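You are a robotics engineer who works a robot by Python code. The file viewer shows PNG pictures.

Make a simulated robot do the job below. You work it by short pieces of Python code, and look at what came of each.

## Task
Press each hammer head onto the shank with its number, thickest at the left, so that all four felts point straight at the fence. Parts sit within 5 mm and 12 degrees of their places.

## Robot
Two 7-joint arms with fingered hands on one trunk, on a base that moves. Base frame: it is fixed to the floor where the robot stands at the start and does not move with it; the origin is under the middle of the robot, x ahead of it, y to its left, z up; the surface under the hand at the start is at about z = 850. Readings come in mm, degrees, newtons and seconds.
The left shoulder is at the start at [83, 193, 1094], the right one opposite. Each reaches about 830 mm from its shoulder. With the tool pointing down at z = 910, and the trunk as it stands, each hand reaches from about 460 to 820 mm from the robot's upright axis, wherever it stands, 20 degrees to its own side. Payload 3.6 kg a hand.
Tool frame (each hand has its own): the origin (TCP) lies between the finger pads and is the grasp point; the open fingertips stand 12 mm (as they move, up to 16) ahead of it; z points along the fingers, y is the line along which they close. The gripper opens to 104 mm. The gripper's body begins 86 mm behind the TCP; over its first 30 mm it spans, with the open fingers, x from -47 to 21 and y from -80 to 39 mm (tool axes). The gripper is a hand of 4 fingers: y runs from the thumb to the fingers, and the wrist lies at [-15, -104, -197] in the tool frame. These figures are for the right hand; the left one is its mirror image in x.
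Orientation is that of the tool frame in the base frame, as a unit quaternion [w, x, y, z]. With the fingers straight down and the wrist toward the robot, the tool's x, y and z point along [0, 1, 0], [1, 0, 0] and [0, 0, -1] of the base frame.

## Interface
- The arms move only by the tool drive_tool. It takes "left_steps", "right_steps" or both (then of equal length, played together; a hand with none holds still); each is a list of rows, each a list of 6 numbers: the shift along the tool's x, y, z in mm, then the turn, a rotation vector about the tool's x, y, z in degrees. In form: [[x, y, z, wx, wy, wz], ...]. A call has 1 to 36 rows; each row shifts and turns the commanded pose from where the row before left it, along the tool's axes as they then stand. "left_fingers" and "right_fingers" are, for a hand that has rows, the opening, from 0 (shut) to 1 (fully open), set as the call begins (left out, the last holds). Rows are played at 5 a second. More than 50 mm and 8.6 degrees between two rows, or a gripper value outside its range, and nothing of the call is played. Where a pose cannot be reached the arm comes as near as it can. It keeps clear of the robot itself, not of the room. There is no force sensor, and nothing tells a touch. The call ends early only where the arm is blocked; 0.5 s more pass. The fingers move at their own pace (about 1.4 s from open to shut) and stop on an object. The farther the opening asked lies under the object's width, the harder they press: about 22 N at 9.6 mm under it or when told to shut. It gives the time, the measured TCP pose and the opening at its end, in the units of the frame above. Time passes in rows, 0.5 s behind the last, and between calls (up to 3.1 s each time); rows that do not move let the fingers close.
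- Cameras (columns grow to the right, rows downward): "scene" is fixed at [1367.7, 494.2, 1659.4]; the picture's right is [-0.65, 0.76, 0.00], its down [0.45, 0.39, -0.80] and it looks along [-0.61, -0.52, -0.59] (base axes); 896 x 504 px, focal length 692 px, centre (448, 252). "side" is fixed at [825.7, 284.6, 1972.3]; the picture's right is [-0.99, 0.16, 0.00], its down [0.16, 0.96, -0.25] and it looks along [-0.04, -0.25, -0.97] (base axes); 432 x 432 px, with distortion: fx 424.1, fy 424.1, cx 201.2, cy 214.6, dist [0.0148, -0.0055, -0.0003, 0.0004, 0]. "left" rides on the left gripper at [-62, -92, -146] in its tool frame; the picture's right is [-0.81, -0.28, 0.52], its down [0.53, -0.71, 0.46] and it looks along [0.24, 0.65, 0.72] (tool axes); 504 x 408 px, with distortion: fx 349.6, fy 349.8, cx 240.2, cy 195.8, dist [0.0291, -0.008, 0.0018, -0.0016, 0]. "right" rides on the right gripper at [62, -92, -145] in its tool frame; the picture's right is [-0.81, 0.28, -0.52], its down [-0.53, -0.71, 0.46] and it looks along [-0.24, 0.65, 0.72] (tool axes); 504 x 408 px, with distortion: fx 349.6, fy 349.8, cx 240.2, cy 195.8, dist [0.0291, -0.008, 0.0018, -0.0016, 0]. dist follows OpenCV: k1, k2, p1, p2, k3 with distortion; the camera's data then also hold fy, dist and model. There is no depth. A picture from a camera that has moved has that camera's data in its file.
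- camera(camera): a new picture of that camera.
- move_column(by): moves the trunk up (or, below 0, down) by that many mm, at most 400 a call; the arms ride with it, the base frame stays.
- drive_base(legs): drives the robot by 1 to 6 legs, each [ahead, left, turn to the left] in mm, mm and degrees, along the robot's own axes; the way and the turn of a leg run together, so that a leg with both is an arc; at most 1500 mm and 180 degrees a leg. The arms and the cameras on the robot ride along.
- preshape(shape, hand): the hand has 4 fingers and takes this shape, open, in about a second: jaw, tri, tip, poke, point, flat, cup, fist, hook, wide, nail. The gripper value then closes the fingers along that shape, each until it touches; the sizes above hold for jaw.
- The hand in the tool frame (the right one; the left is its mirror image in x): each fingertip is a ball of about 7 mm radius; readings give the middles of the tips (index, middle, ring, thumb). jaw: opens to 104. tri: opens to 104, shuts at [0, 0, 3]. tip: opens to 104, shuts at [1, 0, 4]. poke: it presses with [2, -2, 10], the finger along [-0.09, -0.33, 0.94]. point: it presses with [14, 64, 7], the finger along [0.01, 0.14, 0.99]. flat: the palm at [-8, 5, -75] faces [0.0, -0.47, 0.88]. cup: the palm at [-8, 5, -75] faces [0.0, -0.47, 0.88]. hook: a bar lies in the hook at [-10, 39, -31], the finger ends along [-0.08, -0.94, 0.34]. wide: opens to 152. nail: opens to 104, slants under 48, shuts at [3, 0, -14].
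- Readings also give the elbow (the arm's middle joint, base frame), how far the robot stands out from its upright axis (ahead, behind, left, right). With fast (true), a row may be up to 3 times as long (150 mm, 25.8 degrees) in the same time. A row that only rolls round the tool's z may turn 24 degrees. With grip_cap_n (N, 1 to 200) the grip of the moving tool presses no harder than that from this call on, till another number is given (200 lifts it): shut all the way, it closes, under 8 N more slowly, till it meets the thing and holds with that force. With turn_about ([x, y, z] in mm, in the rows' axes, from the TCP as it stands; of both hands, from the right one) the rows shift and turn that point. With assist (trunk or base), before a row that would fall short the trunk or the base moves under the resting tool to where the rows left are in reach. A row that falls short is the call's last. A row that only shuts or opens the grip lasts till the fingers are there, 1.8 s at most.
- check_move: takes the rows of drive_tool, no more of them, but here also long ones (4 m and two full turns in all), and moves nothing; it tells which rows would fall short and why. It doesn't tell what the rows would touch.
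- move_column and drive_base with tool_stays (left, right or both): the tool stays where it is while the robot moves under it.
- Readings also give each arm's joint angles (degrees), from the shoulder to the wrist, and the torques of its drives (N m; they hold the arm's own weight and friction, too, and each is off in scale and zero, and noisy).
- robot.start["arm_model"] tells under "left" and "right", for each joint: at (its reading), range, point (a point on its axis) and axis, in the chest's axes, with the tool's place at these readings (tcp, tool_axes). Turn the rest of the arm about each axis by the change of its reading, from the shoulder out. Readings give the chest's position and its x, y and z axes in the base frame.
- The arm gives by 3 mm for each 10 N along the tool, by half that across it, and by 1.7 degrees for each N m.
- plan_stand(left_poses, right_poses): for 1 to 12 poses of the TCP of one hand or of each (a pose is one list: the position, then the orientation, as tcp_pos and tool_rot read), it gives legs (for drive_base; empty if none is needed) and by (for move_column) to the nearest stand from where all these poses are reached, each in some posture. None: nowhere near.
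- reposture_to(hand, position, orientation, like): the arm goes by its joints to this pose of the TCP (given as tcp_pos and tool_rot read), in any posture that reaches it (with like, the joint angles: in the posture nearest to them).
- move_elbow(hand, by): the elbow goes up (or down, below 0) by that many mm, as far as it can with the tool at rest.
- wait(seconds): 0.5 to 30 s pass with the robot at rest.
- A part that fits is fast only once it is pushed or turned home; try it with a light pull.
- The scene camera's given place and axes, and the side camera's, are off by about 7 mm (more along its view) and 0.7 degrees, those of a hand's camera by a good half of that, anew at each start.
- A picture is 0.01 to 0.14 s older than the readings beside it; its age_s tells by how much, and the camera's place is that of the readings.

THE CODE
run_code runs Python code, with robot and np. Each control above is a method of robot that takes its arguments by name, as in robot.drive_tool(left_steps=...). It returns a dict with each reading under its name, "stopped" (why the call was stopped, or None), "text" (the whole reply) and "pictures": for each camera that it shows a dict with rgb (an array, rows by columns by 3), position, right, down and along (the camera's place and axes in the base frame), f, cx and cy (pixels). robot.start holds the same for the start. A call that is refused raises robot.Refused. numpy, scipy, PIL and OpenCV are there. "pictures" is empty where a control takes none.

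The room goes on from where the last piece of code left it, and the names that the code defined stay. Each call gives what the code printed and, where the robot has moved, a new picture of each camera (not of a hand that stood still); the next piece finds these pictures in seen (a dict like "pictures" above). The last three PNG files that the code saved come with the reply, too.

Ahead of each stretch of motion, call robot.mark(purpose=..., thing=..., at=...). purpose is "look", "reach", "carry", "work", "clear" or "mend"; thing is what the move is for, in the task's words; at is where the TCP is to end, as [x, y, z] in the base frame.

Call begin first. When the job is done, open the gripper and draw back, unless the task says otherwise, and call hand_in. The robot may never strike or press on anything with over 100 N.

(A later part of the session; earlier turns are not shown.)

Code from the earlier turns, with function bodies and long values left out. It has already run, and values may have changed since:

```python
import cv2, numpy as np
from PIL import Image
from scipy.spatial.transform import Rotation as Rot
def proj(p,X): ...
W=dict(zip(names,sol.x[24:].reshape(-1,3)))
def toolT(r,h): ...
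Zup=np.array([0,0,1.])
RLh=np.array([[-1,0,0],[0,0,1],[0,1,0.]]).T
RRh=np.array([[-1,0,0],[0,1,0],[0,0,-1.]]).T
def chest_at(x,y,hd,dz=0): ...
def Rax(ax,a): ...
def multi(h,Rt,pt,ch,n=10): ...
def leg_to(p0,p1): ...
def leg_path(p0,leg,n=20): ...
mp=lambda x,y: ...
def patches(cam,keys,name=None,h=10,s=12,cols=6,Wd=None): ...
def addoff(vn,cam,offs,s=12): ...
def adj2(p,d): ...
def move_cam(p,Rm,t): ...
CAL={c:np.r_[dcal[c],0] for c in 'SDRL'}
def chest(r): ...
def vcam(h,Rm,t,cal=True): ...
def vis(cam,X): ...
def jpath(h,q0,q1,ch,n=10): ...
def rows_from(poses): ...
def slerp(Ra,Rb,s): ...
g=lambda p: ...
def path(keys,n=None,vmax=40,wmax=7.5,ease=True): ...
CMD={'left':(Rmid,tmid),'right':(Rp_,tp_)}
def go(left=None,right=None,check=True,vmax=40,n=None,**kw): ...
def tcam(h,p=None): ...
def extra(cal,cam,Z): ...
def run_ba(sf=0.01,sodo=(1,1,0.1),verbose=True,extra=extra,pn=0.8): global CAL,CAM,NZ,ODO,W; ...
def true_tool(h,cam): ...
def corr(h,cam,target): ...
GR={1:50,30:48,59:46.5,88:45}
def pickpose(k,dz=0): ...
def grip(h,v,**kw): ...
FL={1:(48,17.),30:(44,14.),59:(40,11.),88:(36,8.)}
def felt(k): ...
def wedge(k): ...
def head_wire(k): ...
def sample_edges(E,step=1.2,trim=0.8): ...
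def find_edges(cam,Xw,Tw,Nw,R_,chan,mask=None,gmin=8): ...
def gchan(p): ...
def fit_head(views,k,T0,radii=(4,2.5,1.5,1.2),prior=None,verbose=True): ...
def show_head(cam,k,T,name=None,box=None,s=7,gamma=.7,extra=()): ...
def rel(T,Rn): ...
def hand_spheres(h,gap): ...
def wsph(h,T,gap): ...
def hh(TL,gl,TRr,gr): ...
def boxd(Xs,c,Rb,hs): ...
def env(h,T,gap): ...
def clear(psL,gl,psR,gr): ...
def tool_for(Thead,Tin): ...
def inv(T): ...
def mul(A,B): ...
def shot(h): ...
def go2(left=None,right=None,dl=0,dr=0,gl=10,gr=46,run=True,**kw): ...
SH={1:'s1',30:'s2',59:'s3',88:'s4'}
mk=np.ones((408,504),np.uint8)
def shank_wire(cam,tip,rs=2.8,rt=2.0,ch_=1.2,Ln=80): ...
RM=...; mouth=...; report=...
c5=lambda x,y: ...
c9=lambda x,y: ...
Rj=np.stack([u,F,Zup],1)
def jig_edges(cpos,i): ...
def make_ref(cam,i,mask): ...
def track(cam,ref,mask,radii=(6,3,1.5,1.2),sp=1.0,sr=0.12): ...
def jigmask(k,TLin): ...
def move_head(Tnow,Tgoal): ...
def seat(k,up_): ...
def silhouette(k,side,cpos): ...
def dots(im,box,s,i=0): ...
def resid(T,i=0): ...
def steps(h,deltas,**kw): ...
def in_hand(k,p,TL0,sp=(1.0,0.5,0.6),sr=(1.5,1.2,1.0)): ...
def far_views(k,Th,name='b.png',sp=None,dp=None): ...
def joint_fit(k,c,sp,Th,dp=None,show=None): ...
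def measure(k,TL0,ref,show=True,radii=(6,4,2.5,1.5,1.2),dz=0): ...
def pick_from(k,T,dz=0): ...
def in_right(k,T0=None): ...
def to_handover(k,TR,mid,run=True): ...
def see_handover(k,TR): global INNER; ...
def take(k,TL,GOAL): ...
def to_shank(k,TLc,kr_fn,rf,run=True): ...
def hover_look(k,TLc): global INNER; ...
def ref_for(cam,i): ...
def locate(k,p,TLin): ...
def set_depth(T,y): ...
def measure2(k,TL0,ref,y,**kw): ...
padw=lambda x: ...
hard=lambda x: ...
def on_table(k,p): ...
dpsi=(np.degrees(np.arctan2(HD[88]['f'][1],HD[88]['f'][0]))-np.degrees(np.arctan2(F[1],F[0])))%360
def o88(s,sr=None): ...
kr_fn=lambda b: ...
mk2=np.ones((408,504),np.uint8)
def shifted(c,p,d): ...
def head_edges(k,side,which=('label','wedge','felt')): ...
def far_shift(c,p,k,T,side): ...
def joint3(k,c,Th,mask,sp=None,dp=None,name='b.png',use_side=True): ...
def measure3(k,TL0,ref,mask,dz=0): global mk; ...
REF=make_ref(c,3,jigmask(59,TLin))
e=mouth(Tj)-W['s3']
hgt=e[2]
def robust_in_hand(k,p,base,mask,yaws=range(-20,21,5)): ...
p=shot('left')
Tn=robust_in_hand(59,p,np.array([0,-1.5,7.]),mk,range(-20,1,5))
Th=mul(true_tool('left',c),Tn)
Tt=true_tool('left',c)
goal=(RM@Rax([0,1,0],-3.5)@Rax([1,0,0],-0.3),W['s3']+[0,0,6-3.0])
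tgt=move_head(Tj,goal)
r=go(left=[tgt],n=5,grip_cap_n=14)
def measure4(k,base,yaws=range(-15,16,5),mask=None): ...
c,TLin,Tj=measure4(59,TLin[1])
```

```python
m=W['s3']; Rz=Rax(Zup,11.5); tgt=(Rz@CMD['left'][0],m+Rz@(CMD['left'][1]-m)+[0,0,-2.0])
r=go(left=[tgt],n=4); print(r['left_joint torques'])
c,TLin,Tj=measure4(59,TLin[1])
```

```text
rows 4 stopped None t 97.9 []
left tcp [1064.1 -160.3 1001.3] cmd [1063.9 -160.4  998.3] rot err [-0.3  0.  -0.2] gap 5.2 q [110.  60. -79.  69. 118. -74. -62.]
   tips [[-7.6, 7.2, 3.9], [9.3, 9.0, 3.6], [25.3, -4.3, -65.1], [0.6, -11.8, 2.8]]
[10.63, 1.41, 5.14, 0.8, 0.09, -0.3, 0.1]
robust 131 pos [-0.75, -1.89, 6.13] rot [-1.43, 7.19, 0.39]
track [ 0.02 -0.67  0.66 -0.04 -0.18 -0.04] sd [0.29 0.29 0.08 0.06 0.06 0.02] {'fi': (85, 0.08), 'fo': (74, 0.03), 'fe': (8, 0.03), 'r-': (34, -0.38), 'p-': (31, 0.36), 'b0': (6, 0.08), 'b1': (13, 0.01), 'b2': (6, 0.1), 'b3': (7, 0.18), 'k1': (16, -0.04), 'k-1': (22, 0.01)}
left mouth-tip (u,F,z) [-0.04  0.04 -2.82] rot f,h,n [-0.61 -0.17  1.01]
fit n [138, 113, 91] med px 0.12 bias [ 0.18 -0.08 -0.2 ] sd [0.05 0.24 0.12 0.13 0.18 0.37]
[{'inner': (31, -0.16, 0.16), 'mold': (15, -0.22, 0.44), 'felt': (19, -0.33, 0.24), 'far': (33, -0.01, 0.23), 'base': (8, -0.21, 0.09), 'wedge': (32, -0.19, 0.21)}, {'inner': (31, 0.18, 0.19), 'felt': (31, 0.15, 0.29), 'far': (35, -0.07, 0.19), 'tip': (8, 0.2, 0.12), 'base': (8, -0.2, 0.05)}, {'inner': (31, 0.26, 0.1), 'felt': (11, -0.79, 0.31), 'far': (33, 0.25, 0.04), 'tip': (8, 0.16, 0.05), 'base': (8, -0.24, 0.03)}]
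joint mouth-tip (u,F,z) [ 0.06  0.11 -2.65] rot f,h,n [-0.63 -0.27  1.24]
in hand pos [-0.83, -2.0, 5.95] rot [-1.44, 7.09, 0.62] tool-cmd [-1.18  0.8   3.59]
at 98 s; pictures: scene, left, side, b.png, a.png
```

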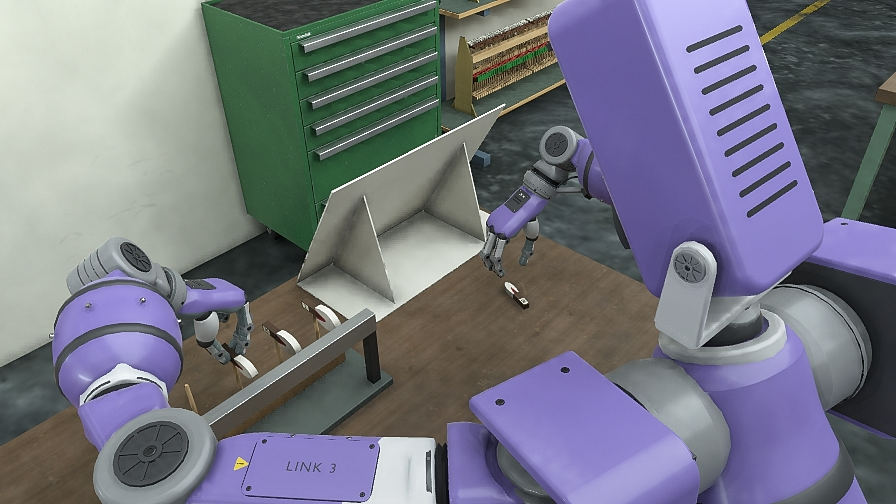

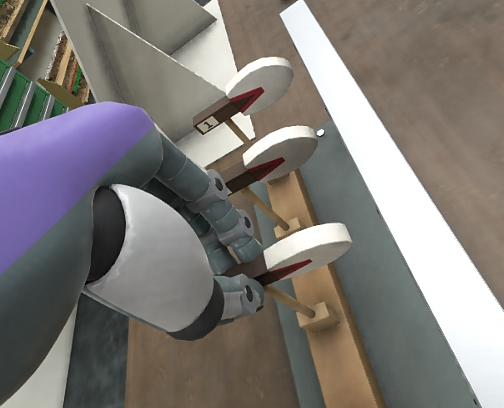

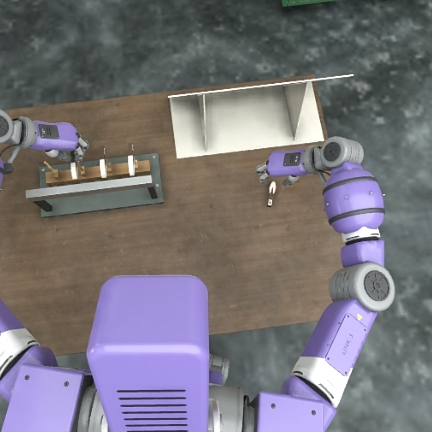

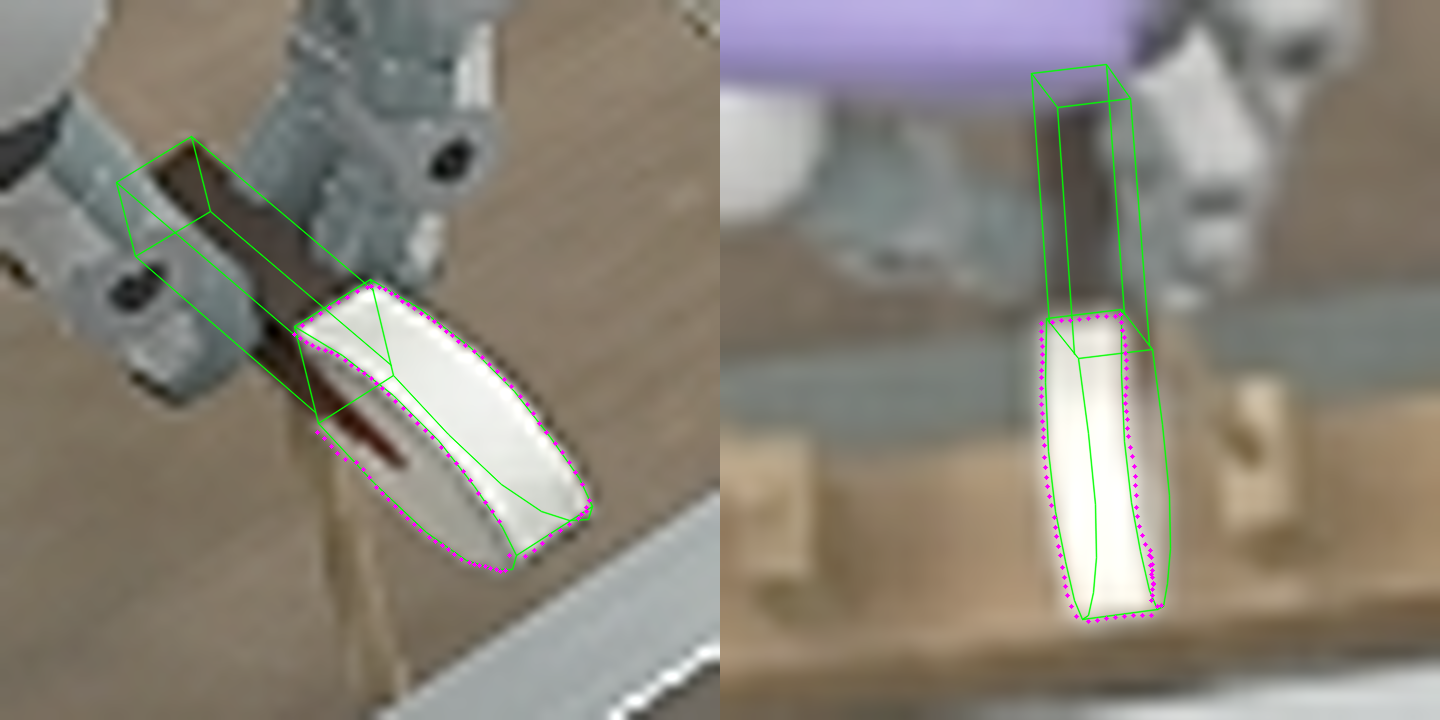

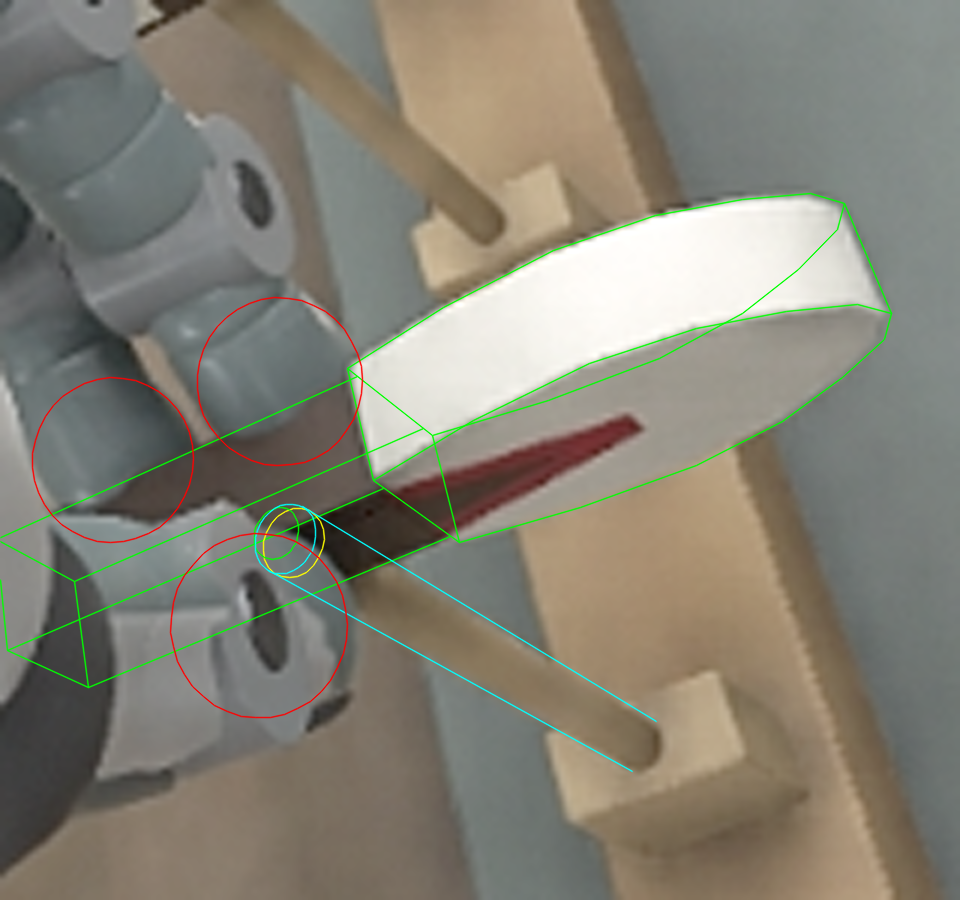

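```python
robot.mark(purpose='work',thing='hammer head 59',at=[float(x) for x in CMD['left'][1]+[0,0,-11.2]])
r=steps('left',[[0,0,-2.8]]*4)
c,TLin,Tj=measure4(59,TLin[1])
```

```text
t 99.0 stopped None tcp-cmd [ 0.3 -0.5  6.6] gap 5.7 tips [[-8.1, 7.7, 2.8], [9.3, 9.0, 3.6], [25.3, -4.3, -65.1], [-0.1, -12.1, 3.2]] tq [7.53, 0.22, 2.74, 0.61, -0.28, -0.06, 0.0] []
robust 130 pos [-1.07, -1.99, 5.47] rot [-1.94, 6.99, -2.22]
track [-0.83 -0.41 -1.03 -0.05 -0.13  0.12] sd [0.26 0.27 0.1  0.06 0.06 0.02] {'fi': (85, 0.05), 'fo': (69, -0.0), 'fe': (2, 0.03), 'r-': (36, -0.38), 'p-': (36, 0.31), 'b0': (6, 0.09), 'b1': (13, -0.17), 'b2': (6, 0.12), 'b3': (7, 0.08), 'k1': (13, -0.05), 'k-1': (18, 0.04)}
left mouth-tip (u,F,z) [-0.26  0.23 -9.13] rot f,h,n [-0.77 -0.64 -1.44]
fit n [136, 113, 87] med px 0.12 bias [ 0.18 -0.06 -0.18] sd [0.06 0.23 0.12 0.14 0.18 0.37]
[{'inner': (31, -0.19, 0.22), 'mold': (16, -0.14, 0.44), 'felt': (16, -0.38, 0.23), 'far': (33, -0.04, 0.21), 'base': (8, -0.25, 0.04), 'wedge': (32, -0.21, 0.22)}, {'inner': (31, 0.14, 0.14), 'felt': (31, 0.12, 0.28), 'far': (35, -0.06, 0.13), 'tip': (8, 0.31, 0.03), 'base': (8, -0.17, 0.04)}, {'inner': (31, 0.18, 0.13), 'felt': (7, -0.91, 0.44), 'far': (33, 0.26, 0.07), 'tip': (8, 0.15, 0.05), 'base': (8, -0.1, 0.03)}]
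joint mouth-tip (u,F,z) [ 0.13  0.16 -8.43] rot f,h,n [-0.85 -1.29 -0.09]
in hand pos [-1.07, -2.36, 4.76] rot [-1.94, 6.36, -0.86] tool-cmd [-1.46  0.41  7.83]
at 99 s; pictures: scene, left, side, b.png, a.png
```

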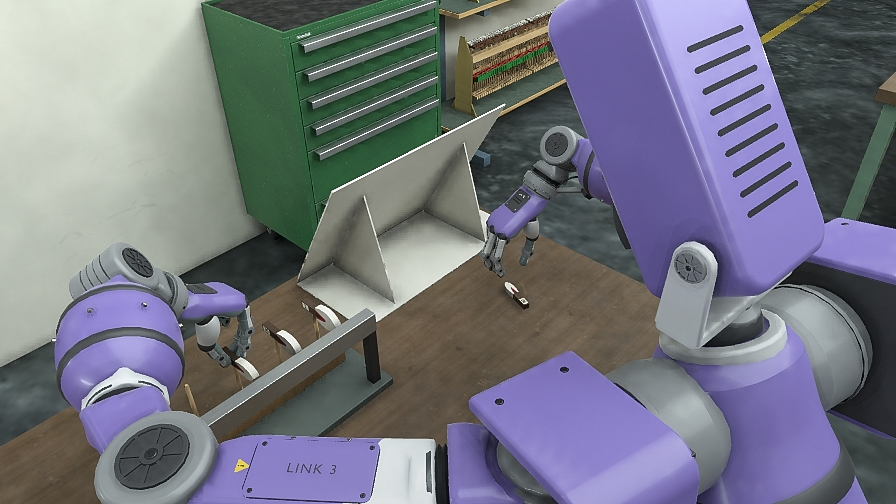

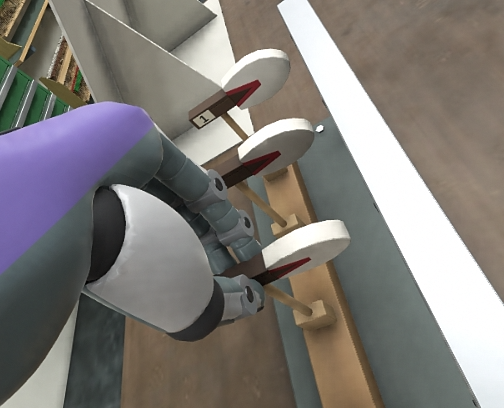

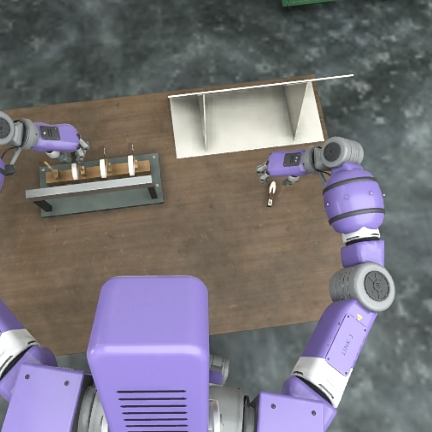

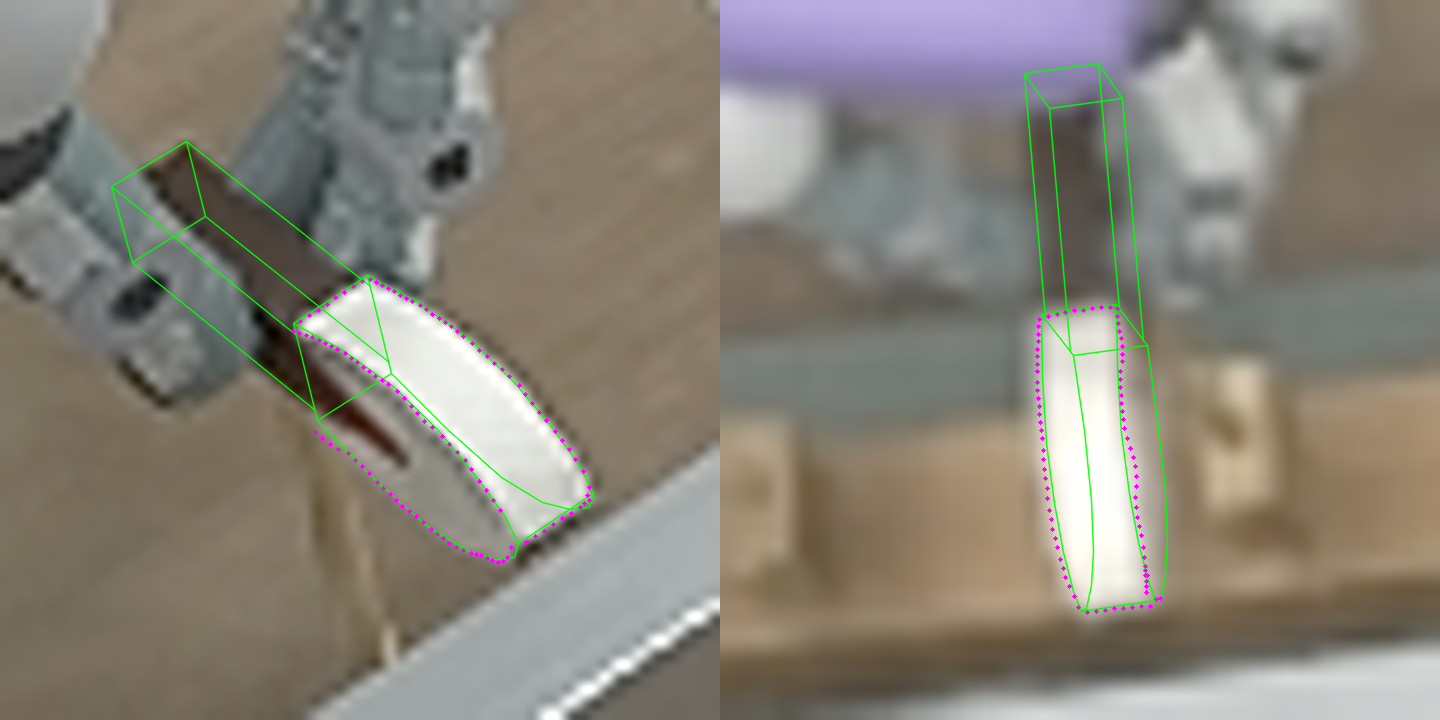

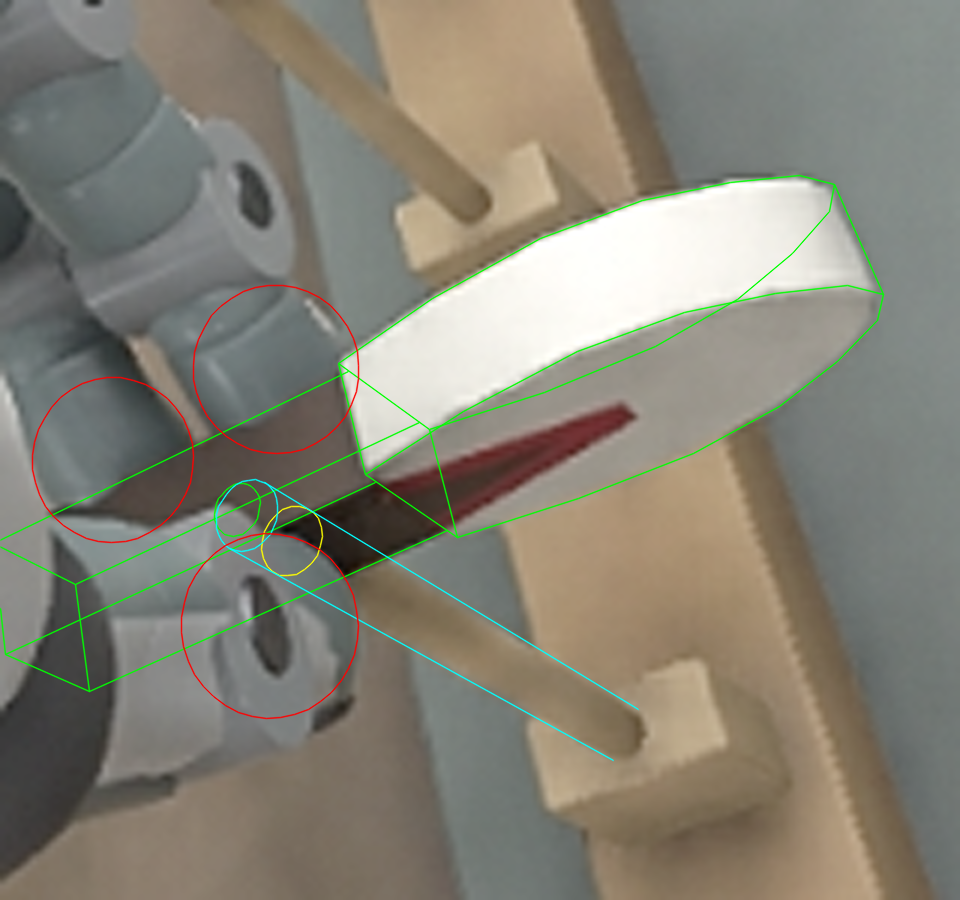

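```python
robot.mark(purpose='work',thing='hammer head 59',at=[float(x) for x in CMD['left'][1]+[0,0,-2.2]])
r=steps('left',[[0,0,-2.2]])
c,TLin,Tj=measure4(59,TLin[1])
```

```text
t 99.3 stopped None tcp-cmd [ 0.2 -0.3  8.3] gap 5.9 tips [[-8.1, 7.7, 2.8], [9.3, 9.0, 3.6], [25.3, -4.3, -65.1], [1.5, -11.8, 3.0]] tq [5.66, 0.91, 1.75, 0.72, -0.51, -0.39, 0.0] []
robust 131 pos [-0.7, -2.5, 3.93] rot [-2.02, 5.79, 0.24]
track [-0.09 -0.34  0.06 -0.08 -0.33  0.09] sd [0.27 0.3  0.16 0.07 0.06 0.04] {'fi': (85, 0.11), 'fo': (69, 0.03), 'r-': (36, -0.41), 'p-': (35, 0.3), 'b0': (6, 0.04), 'b1': (13, -0.11), 'b2': (6, 0.01), 'b3': (8, 0.19), 'k1': (13, -0.04), 'k-1': (18, 0.05)}
left mouth-tip (u,F,z) [ 0.28 -0.14 -7.98] rot f,h,n [-0.97 -1.89  1.04]
fit n [138, 112, 87] med px 0.12 bias [ 0.18 -0.06 -0.19] sd [0.06 0.22 0.12 0.15 0.18 0.35]
[{'inner': (31, -0.21, 0.13), 'mold': (19, -0.19, 0.34), 'felt': (15, -0.51, 0.24), 'far': (33, -0.04, 0.23), 'base': (8, -0.18, 0.05), 'wedge': (32, -0.19, 0.22)}, {'inner': (31, 0.17, 0.17), 'felt': (30, 0.14, 0.26), 'far': (35, -0.13, 0.13), 'tip': (8, 0.26, 0.04), 'base': (8, -0.28, 0.03)}, {'inner': (31, 0.22, 0.14), 'felt': (7, -0.88, 0.41), 'far': (33, 0.25, 0.07), 'tip': (8, 0.13, 0.05), 'base': (8, -0.12, 0.02)}]
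joint mouth-tip (u,F,z) [ 0.21  0.16 -8.12] rot f,h,n [-0.93 -1.37  0.17]
in hand pos [-0.92, -2.47, 4.06] rot [-2.03, 6.3, -0.64] tool-cmd [-1.52  0.56  9.64]
at 99 s; pictures: scene, side, b.png, a.png
```

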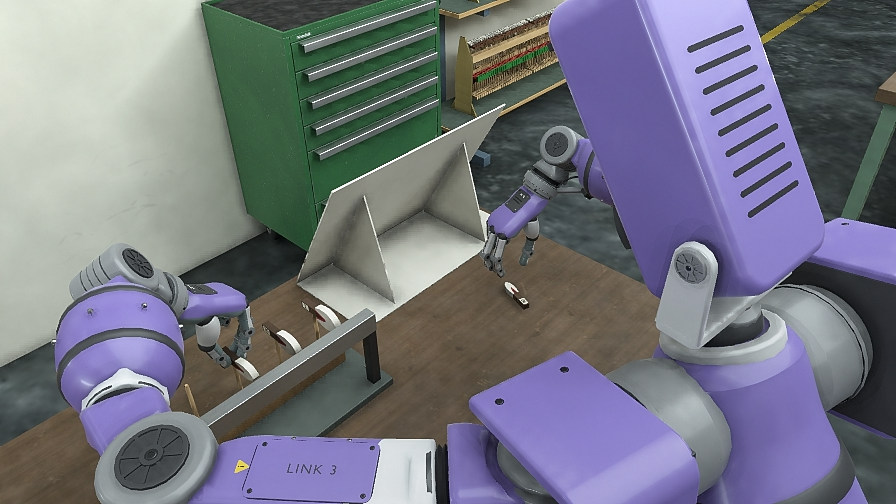

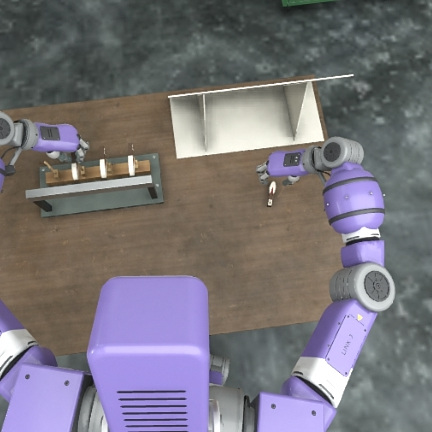

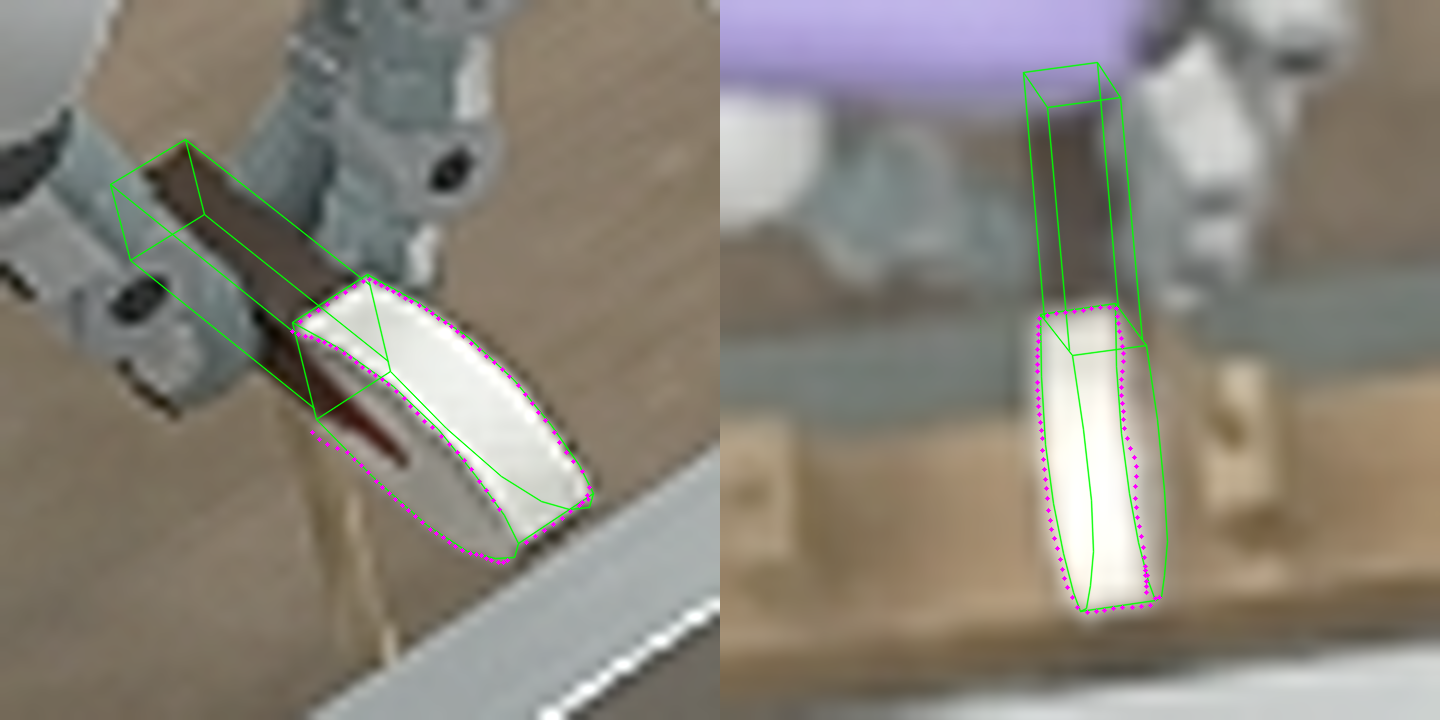

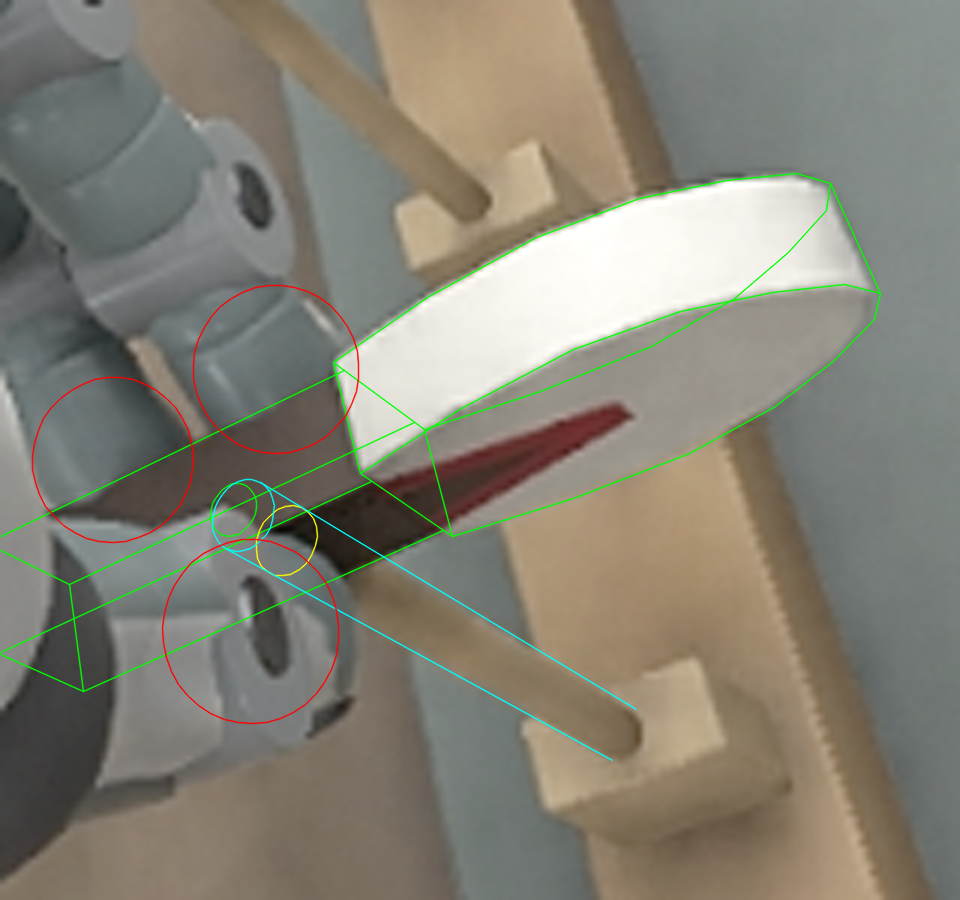

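```python
robot.mark(purpose='work',thing='hammer head 59',at=[float(x) for x in CMD['left'][1]+[0,0,11]])
r=steps('left',[[0,0,4],[0,0,4],[0,0,3]])
c,TLin,Tj=measure4(59,TLin[1])
```

```text
t 100.2 stopped None tcp-cmd [-0.   0.3 -0.6] gap 5.5 tips [[-7.5, 7.0, 4.0], [9.3, 9.0, 3.6], [25.3, -4.3, -65.1], [0.2, -12.8, 2.8]] tq [13.43, 2.2, 7.34, 1.02, 0.61, 0.15, 0.16] []
robust 128 pos [-0.86, -2.08, 6.28] rot [-1.3, 6.1, 0.04]
track [ 0.11  0.43  0.45 -0.02 -0.16  0.08] sd [0.28 0.28 0.09 0.06 0.06 0.02] {'fi': (85, 0.05), 'fo': (70, -0.0), 'fe': (3, 0.08), 'r-': (34, -0.38), 'p-': (32, 0.42), 'b0': (6, 0.12), 'b1': (13, 0.0), 'b2': (6, 0.09), 'b3': (7, 0.09), 'k1': (13, -0.05), 'k-1': (20, -0.02)}
left mouth-tip (u,F,z) [ 0.17 -0.03 -8.21] rot f,h,n [-0.56 -1.47  0.53]
fit n [132, 113, 87] med px 0.12 bias [ 0.18 -0.07 -0.18] sd [0.06 0.24 0.12 0.14 0.18 0.37]
[{'inner': (31, -0.18, 0.16), 'mold': (13, -0.21, 0.34), 'felt': (14, -0.42, 0.19), 'far': (33, -0.0, 0.23), 'base': (8, -0.18, 0.07), 'wedge': (33, -0.23, 0.31)}, {'inner': (31, 0.13, 0.13), 'felt': (31, 0.16, 0.32), 'far': (35, -0.08, 0.15), 'tip': (8, 0.27, 0.02), 'base': (8, -0.25, 0.02)}, {'inner': (31, 0.22, 0.14), 'felt': (7, -0.88, 0.43), 'far': (33, 0.26, 0.06), 'tip': (8, 0.14, 0.05), 'base': (8, -0.13, 0.05)}]
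joint mouth-tip (u,F,z) [ 0.11  0.11 -8.35] rot f,h,n [-0.59 -1.25  0.17]
in hand pos [-0.97, -2.04, 6.43] rot [-1.36, 6.31, -0.32] tool-cmd [-1.15  0.53  0.76]
at 100 s; pictures: scene, side, b.png, a.png
```

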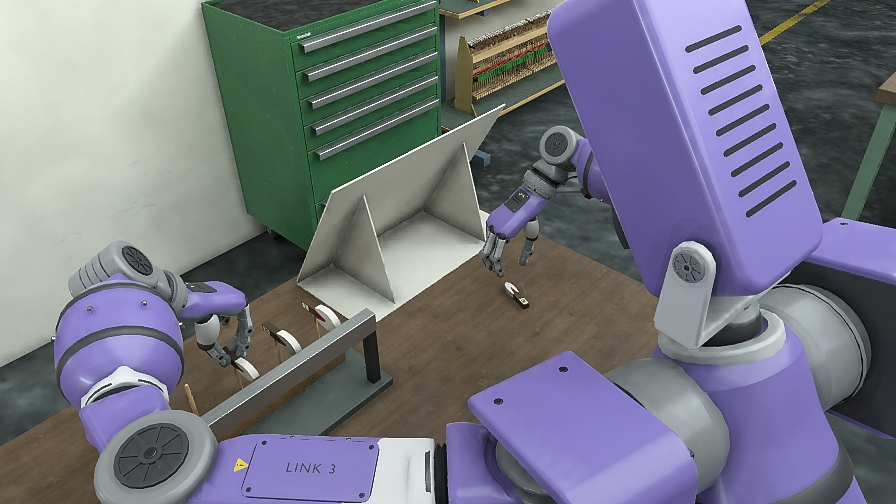

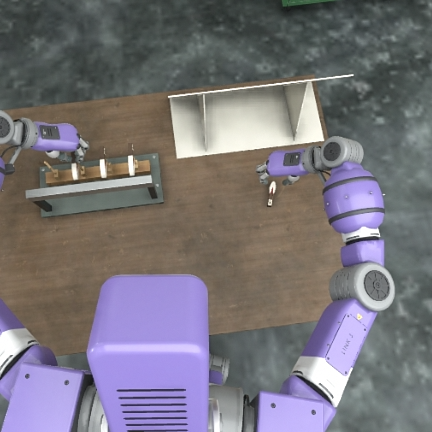

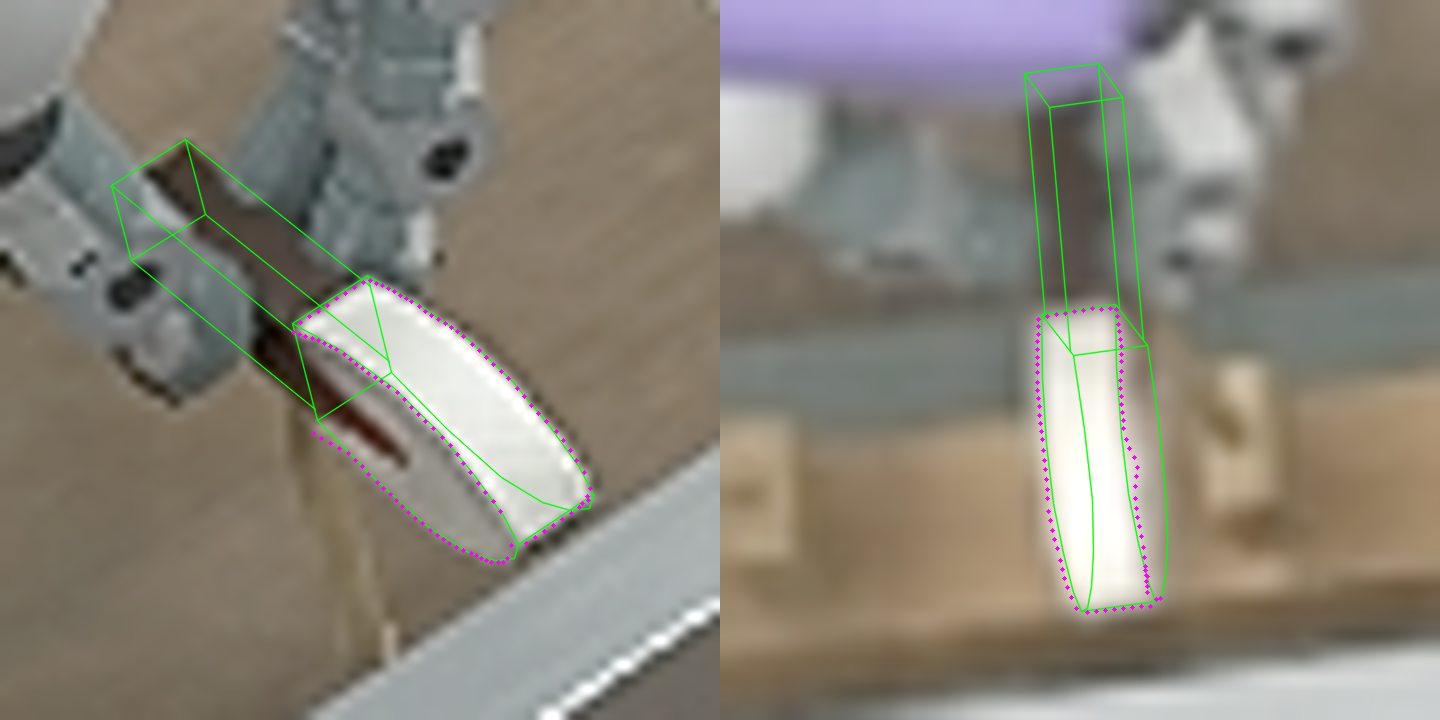

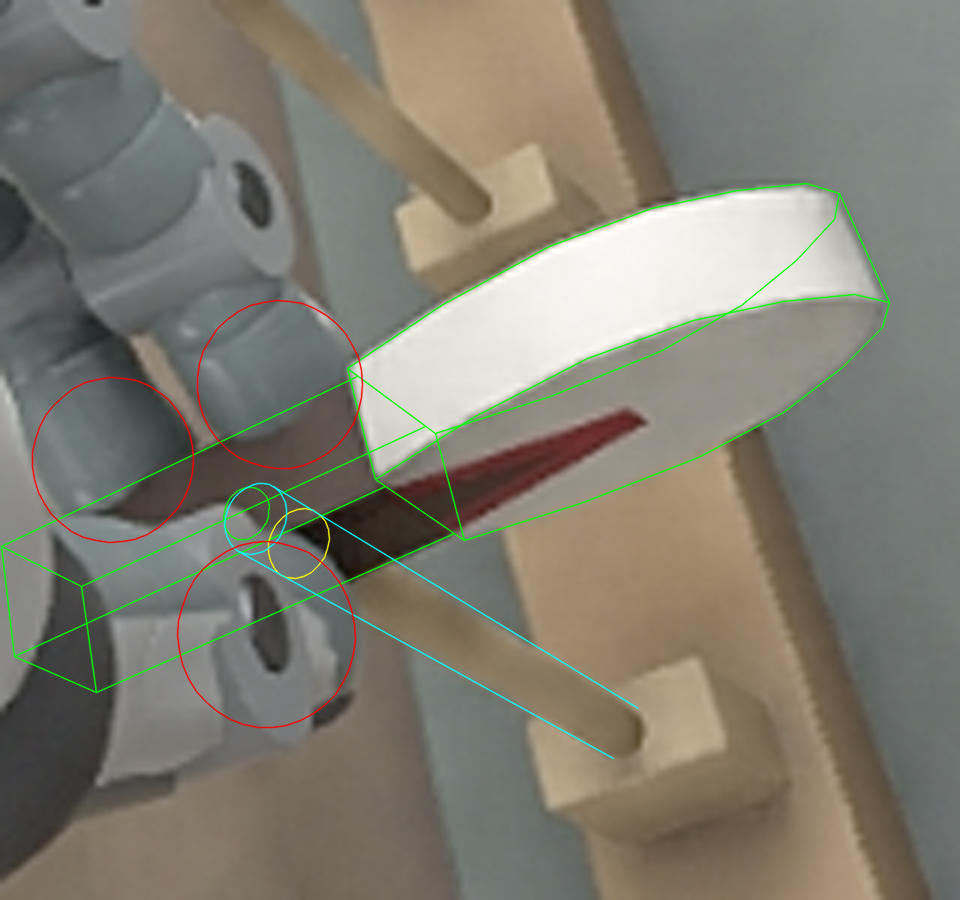

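```python
INNER=False; pr_=shot('right'); cam,T=on_table(88,pr_); pk=pick_from(88,T)
print(pk, GR[88], FL[88])
show_head(cam,88,T,'a.png',s=5)
print('move',pk[1]-CMD['right'][1],np.degrees(Rot.from_matrix(pk[0]@CMD['right'][0].T).as_rotvec()))
Image.fromarray(pr_['rgb']).save('b.png')
print(dpsi)
```

```text
fit n [148] med px 0.16 bias [0.3] sd [0.08 0.09 0.18 0.05 0.05 0.07]
head 88 offset [-1.6  2.1 -0.1] rot [-0.   0.  -1.2] {'label': (42, -0.69, 0.22), 'mold': (27, -0.27, 0.11), 'felt': (24, -0.27, 0.1), 'far': (26, -0.22, 0.18), 'wedge': (29, -0.1, 0.23)}
(array([[ 0.4,  0.9,  0. ],
       [ 0.9, -0.4, -0. ],
       [ 0. ,  0. , -1. ]]), array([567.7, -42.5, 861.4])) 45 (36, 8.0)
move [ -2.1   2.1 -50.3] [-0.  -0.  -1.2]
161.22132392604
at 100 s; pictures: a.png, b.png
```

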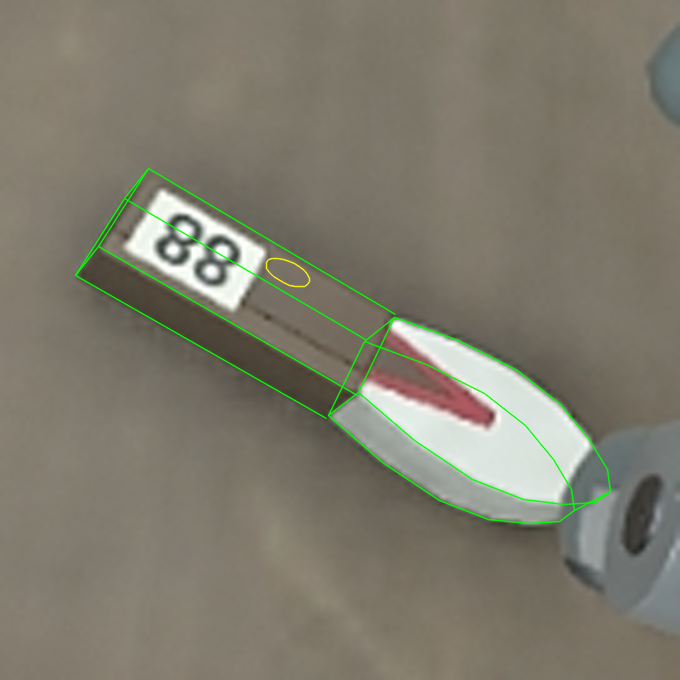

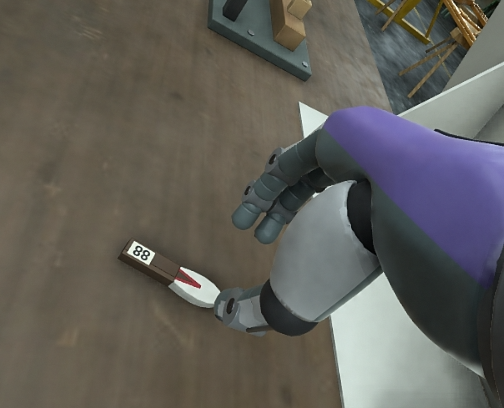

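```python
upL=(CMD['left'][0],CMD['left'][1]+[0,0,45])
robot.mark(purpose='clear',thing='hammer head 59',at=[float(x) for x in upL[1]])
r=go2([upL],[pk],dl=2,dr=1,gl=30,gr=36,left_fingers=0.3,right_fingers=0.31)
p=shot('right'); cR=tcam('right',p)
Tp=mul(inv(CMD['right']),T); print(rel(Tp,RRh.T))
T2=fit_head([(cR,1,('label','wedge','mold'),None)],88,Tp,radii=(7,4,2.5,1.5,1.2)); print('open, in right',rel(T2,RRh.T))
show_head(cR,88,T2,'c.png',s=5,extra=[('ball',cR,x,7,(255,0,0)) for x in r['right_fingertips']])
```

```text
hand-hand [412, 412, 414, 423, 433, 440, 441]
left {'table': 134, 'fence': 57, 'easel': 196, 'shanks': 11}
right {'table': -1, 'fence': 262, 'easel': 68, 'shanks': 315}
rows 6 stopped None t 103.0 []
left tcp [1064.6 -159.6 1040.6] cmd [1063.9 -160.4 1040.9] rot err [-0.1 -0.2  0.1] gap 30.0 q [113.  60. -76.  68. 116. -79. -59.]
   tips [[-7.7, 23.1, 3.6], [7.0, 23.2, 4.1], [25.0, -6.8, -56.3], [-0.2, -24.3, 3.0]]
right tcp [568.  -42.9 863.9] cmd [567.7 -42.5 861.4] rot err [-0.2 -0.1  0.2] gap 32.5 q [ 94.  30. -67.  46. 106. -75. -80.]
   tips [[9.1, 24.6, 3.3], [-9.3, 22.7, 3.4], [-25.1, -7.3, -54.9], [-0.3, -24.4, 3.0]]
pos [33.0, -0.09, 5.12] rot [-1.02, -0.01, 0.0]
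fit n [99] med px 0.07 bias [0.48] sd [0.14 0.26 0.39 0.41 0.76 0.53]
open, in right pos [32.24, 2.88, 9.19] rot [-2.2, 0.73, 0.24]
at 103 s; pictures: scene, right, left, side, c.png
```

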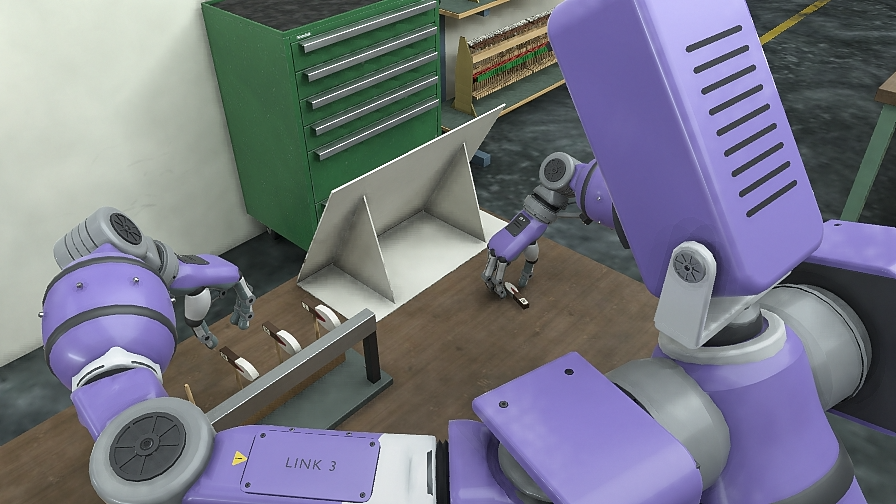

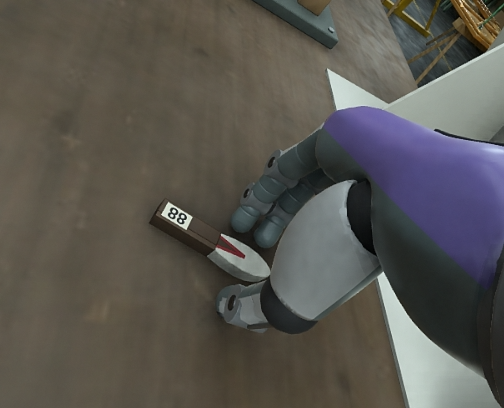

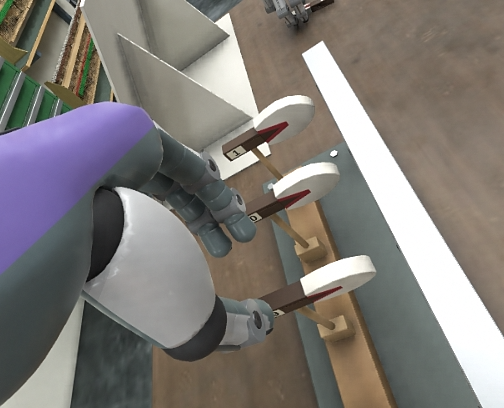

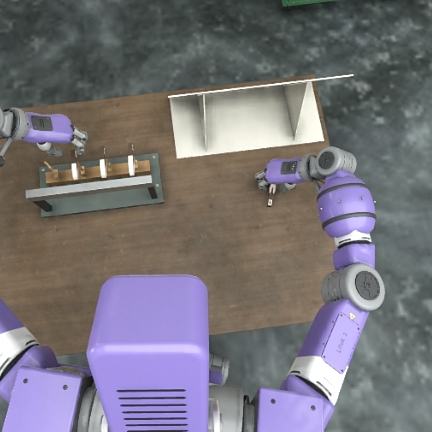

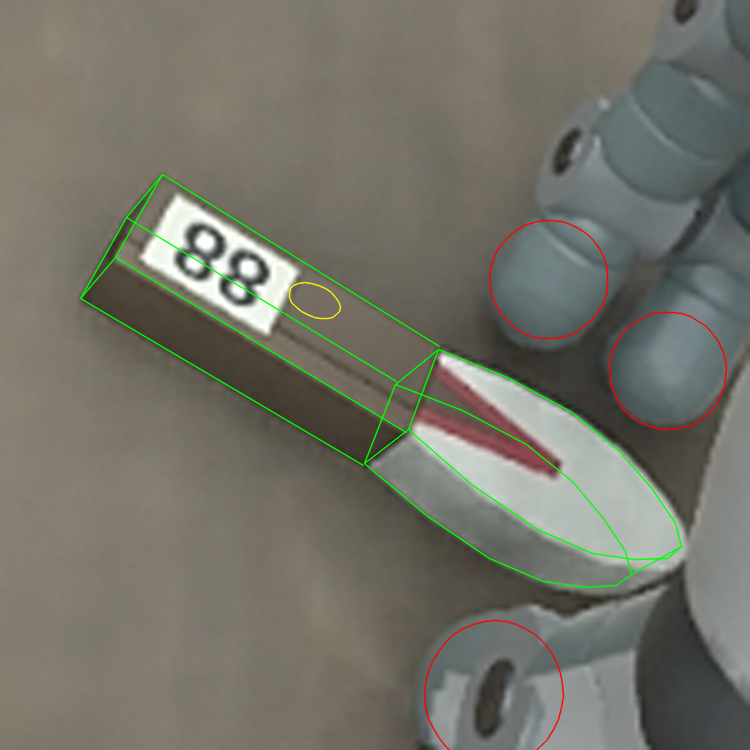

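```python
cA=adj2(pr_,CAL['R']); cB=adj2(p,CAL['R'])
Tt=toolT(r,'right')
for which in [('label','wedge','mold'),('label','wedge','sil','mold')]:
    T3=fit_head([(cA,1,which,None),(cB,1,which,None)],88,T,radii=(7,4,2.5,1.5,1.2))
    print(T3[1],np.degrees(Rot.from_matrix(T3[0]@T[0].T).as_rotvec()),'in tool',rel(mul(inv(Tt),T3),RRh.T),resid(T3))
T4=fit_head([(cR,1,('label','wedge','sil','mold'),None)],88,Tp,radii=(7,4,2.5,1.5,1.2)); print('open, in right',rel(T4,RRh.T),resid(T4))
print([k for k in r.keys()])
print(r['text'][:2500])
```

```text
fit n [89, 91] med px 0.14 bias [0.12 0.28] sd [0.09 0.11 0.18 0.34 0.59 0.38]
[582.  -13.8 855.5] [ 0.7  1.5 -0.1] in tool pos [32.24, 1.9, 8.35] rot [-2.86, 0.12, -0.24] {'mold': (28, -0.11, 0.11), 'wedge': (28, 0.01, 0.26), 'label': (33, -0.26, 0.36)}
fit n [138, 145] med px 0.16 bias [0.23 0.27] sd [0.06 0.1  0.17 0.24 0.27 0.16]
[582.  -13.9 855.4] [-0.2  1.5 -0.5] in tool pos [32.18, 1.96, 8.44] rot [-2.46, -0.68, -0.64] {'label': (33, -0.3, 0.33), 'mold': (28, -0.2, 0.12), 'felt': (24, -0.32, 0.19), 'far': (25, -0.38, 0.3), 'wedge': (28, 0.04, 0.29)}
fit n [153] med px 0.11 bias [0.28] sd [0.1  0.26 0.38 0.36 0.37 0.26]
open, in right pos [32.07, 2.5, 8.73] rot [-3.26, -2.23, -1.69] {'label': (42, -0.4, 0.2), 'mold': (28, -0.29, 0.1), 'felt': (28, -0.17, 0.13), 'far': (26, -0.19, 0.13), 'wedge': (29, -0.29, 0.3)}
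['stopped', 'text', 'time', 'left_tcp_pos', 'left_tool_rot', 'left_finger_gap', 'left_shape', 'left_fingertips', 'left_joint angles', 'left_joint torques', 'left_elbow', 'right_tcp_pos', 'right_tool_rot', 'right_finger_gap', 'right_shape', 'right_fingertips', 'right_joint angles', 'right_joint torques', 'right_elbow', "left joints allow a turn about the tool's z of", "right joints allow a turn about the tool's z of", 'trunk travel left (down, up)', 'robot x, y, heading', 'stands out', 'chest position', 'chest axes', 'pictures']
time: 103.0
left_tcp_pos: [1064.6, -159.6, 1040.6]
left_tool_rot: [0.009, 0.74, -0.673, -0.001]
left_finger_gap: 30.0
left_shape: tri
left_fingertips: [[-7.7, 23.1, 3.6], [7.0, 23.2, 4.1], [25.0, -6.8, -56.3], [-0.2, -24.3, 3.0]]
left_joint angles: [113.2, 59.9, -76.2, 68.3, 116.3, -79.1, -58.9]
left_joint torques: [14.21, 0.93, 7.36, 0.28, 0.44, 0.19, 0.12]
left_elbow: [1269.8, 104.8, 1190.7]
right_tcp_pos: [568.0, -42.9, 863.9]
right_tool_rot: [0.009, 0.829, 0.559, 0.005]
right_finger_gap: 32.5
right_shape: tri
right_fingertips: [[9.1, 24.6, 3.3], [-9.3, 22.7, 3.4], [-25.1, -7.3, -54.9], [-0.3, -24.4, 3.0]]
right_joint angles: [94.0, 29.5, -67.2, 46.2, 106.0, -75.1, -79.6]
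right_joint torques: [17.72, 1.81, 4.37, 2.23, 0.45, 0.01, 0.09]
right_elbow: [511.0, 266.1, 1095.0]
left joints allow a turn about the tool's z of: [40.0, -220.0]
right joints allow a turn about the tool's z of: [200.0, -10.0]
trunk travel left (down, up): [-423.0, 113.0]
robot x, y, heading: [925.8, 478.8, -108.4]
stands out: [660.0, 260.0, 544.0, 405.0]
chest position: [909.6, 435.6, 1200.5]
chest axes: [[-0.2841, -0.8517, -0.4403], [0.9486, -0.3164, 0.0], [-0.1394, -0.4177, 0.8978]]
at 103 s; pictures: none, as the robot has not moved
```

```python
d=np.array([0,0,-2.0])+1.3*CMD['right'][0][:,1]
robot.mark(purpose='reach',thing='hammer head 88',at=[float(x) for x in CMD['right'][1]+d])
r=steps('right',[d])
p=shot('right'); cR=tcam('right',p)
T4=fit_head([(cR,1,('label','wedge','sil','mold'),None)],88,(RRh.T,np.array([32,1,6.8])),radii=(7,4,2.5,1.5,1.2)); print('open, in right',rel(T4,RRh.T),resid(T4))
if T4[1][2]<7.8:
    r=grip('right',0.07,grip_cap_n=14); TR=in_right(88)
```

```text
t 103.5 stopped None tcp-cmd [-0.7 -0.3  4.4] gap 32.9 tips [[9.1, 24.6, 3.3], [-9.3, 22.7, 3.4], [-25.1, -7.3, -54.9], [-0.3, -24.4, 3.0]] tq [16.71, 0.7, 4.06, 1.67, 0.34, 0.13, 0.03] []
fit n [153] med px 0.11 bias [0.27] sd [0.1  0.26 0.37 0.36 0.36 0.25]
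open, in right pos [32.34, 2.15, 8.64] rot [-3.19, -2.21, -1.6] {'label': (42, -0.38, 0.21), 'mold': (28, -0.29, 0.1), 'felt': (28, -0.15, 0.11), 'far': (26, -0.18, 0.12), 'wedge': (29, -0.29, 0.28)}
at 104 s; pictures: scene, side
```

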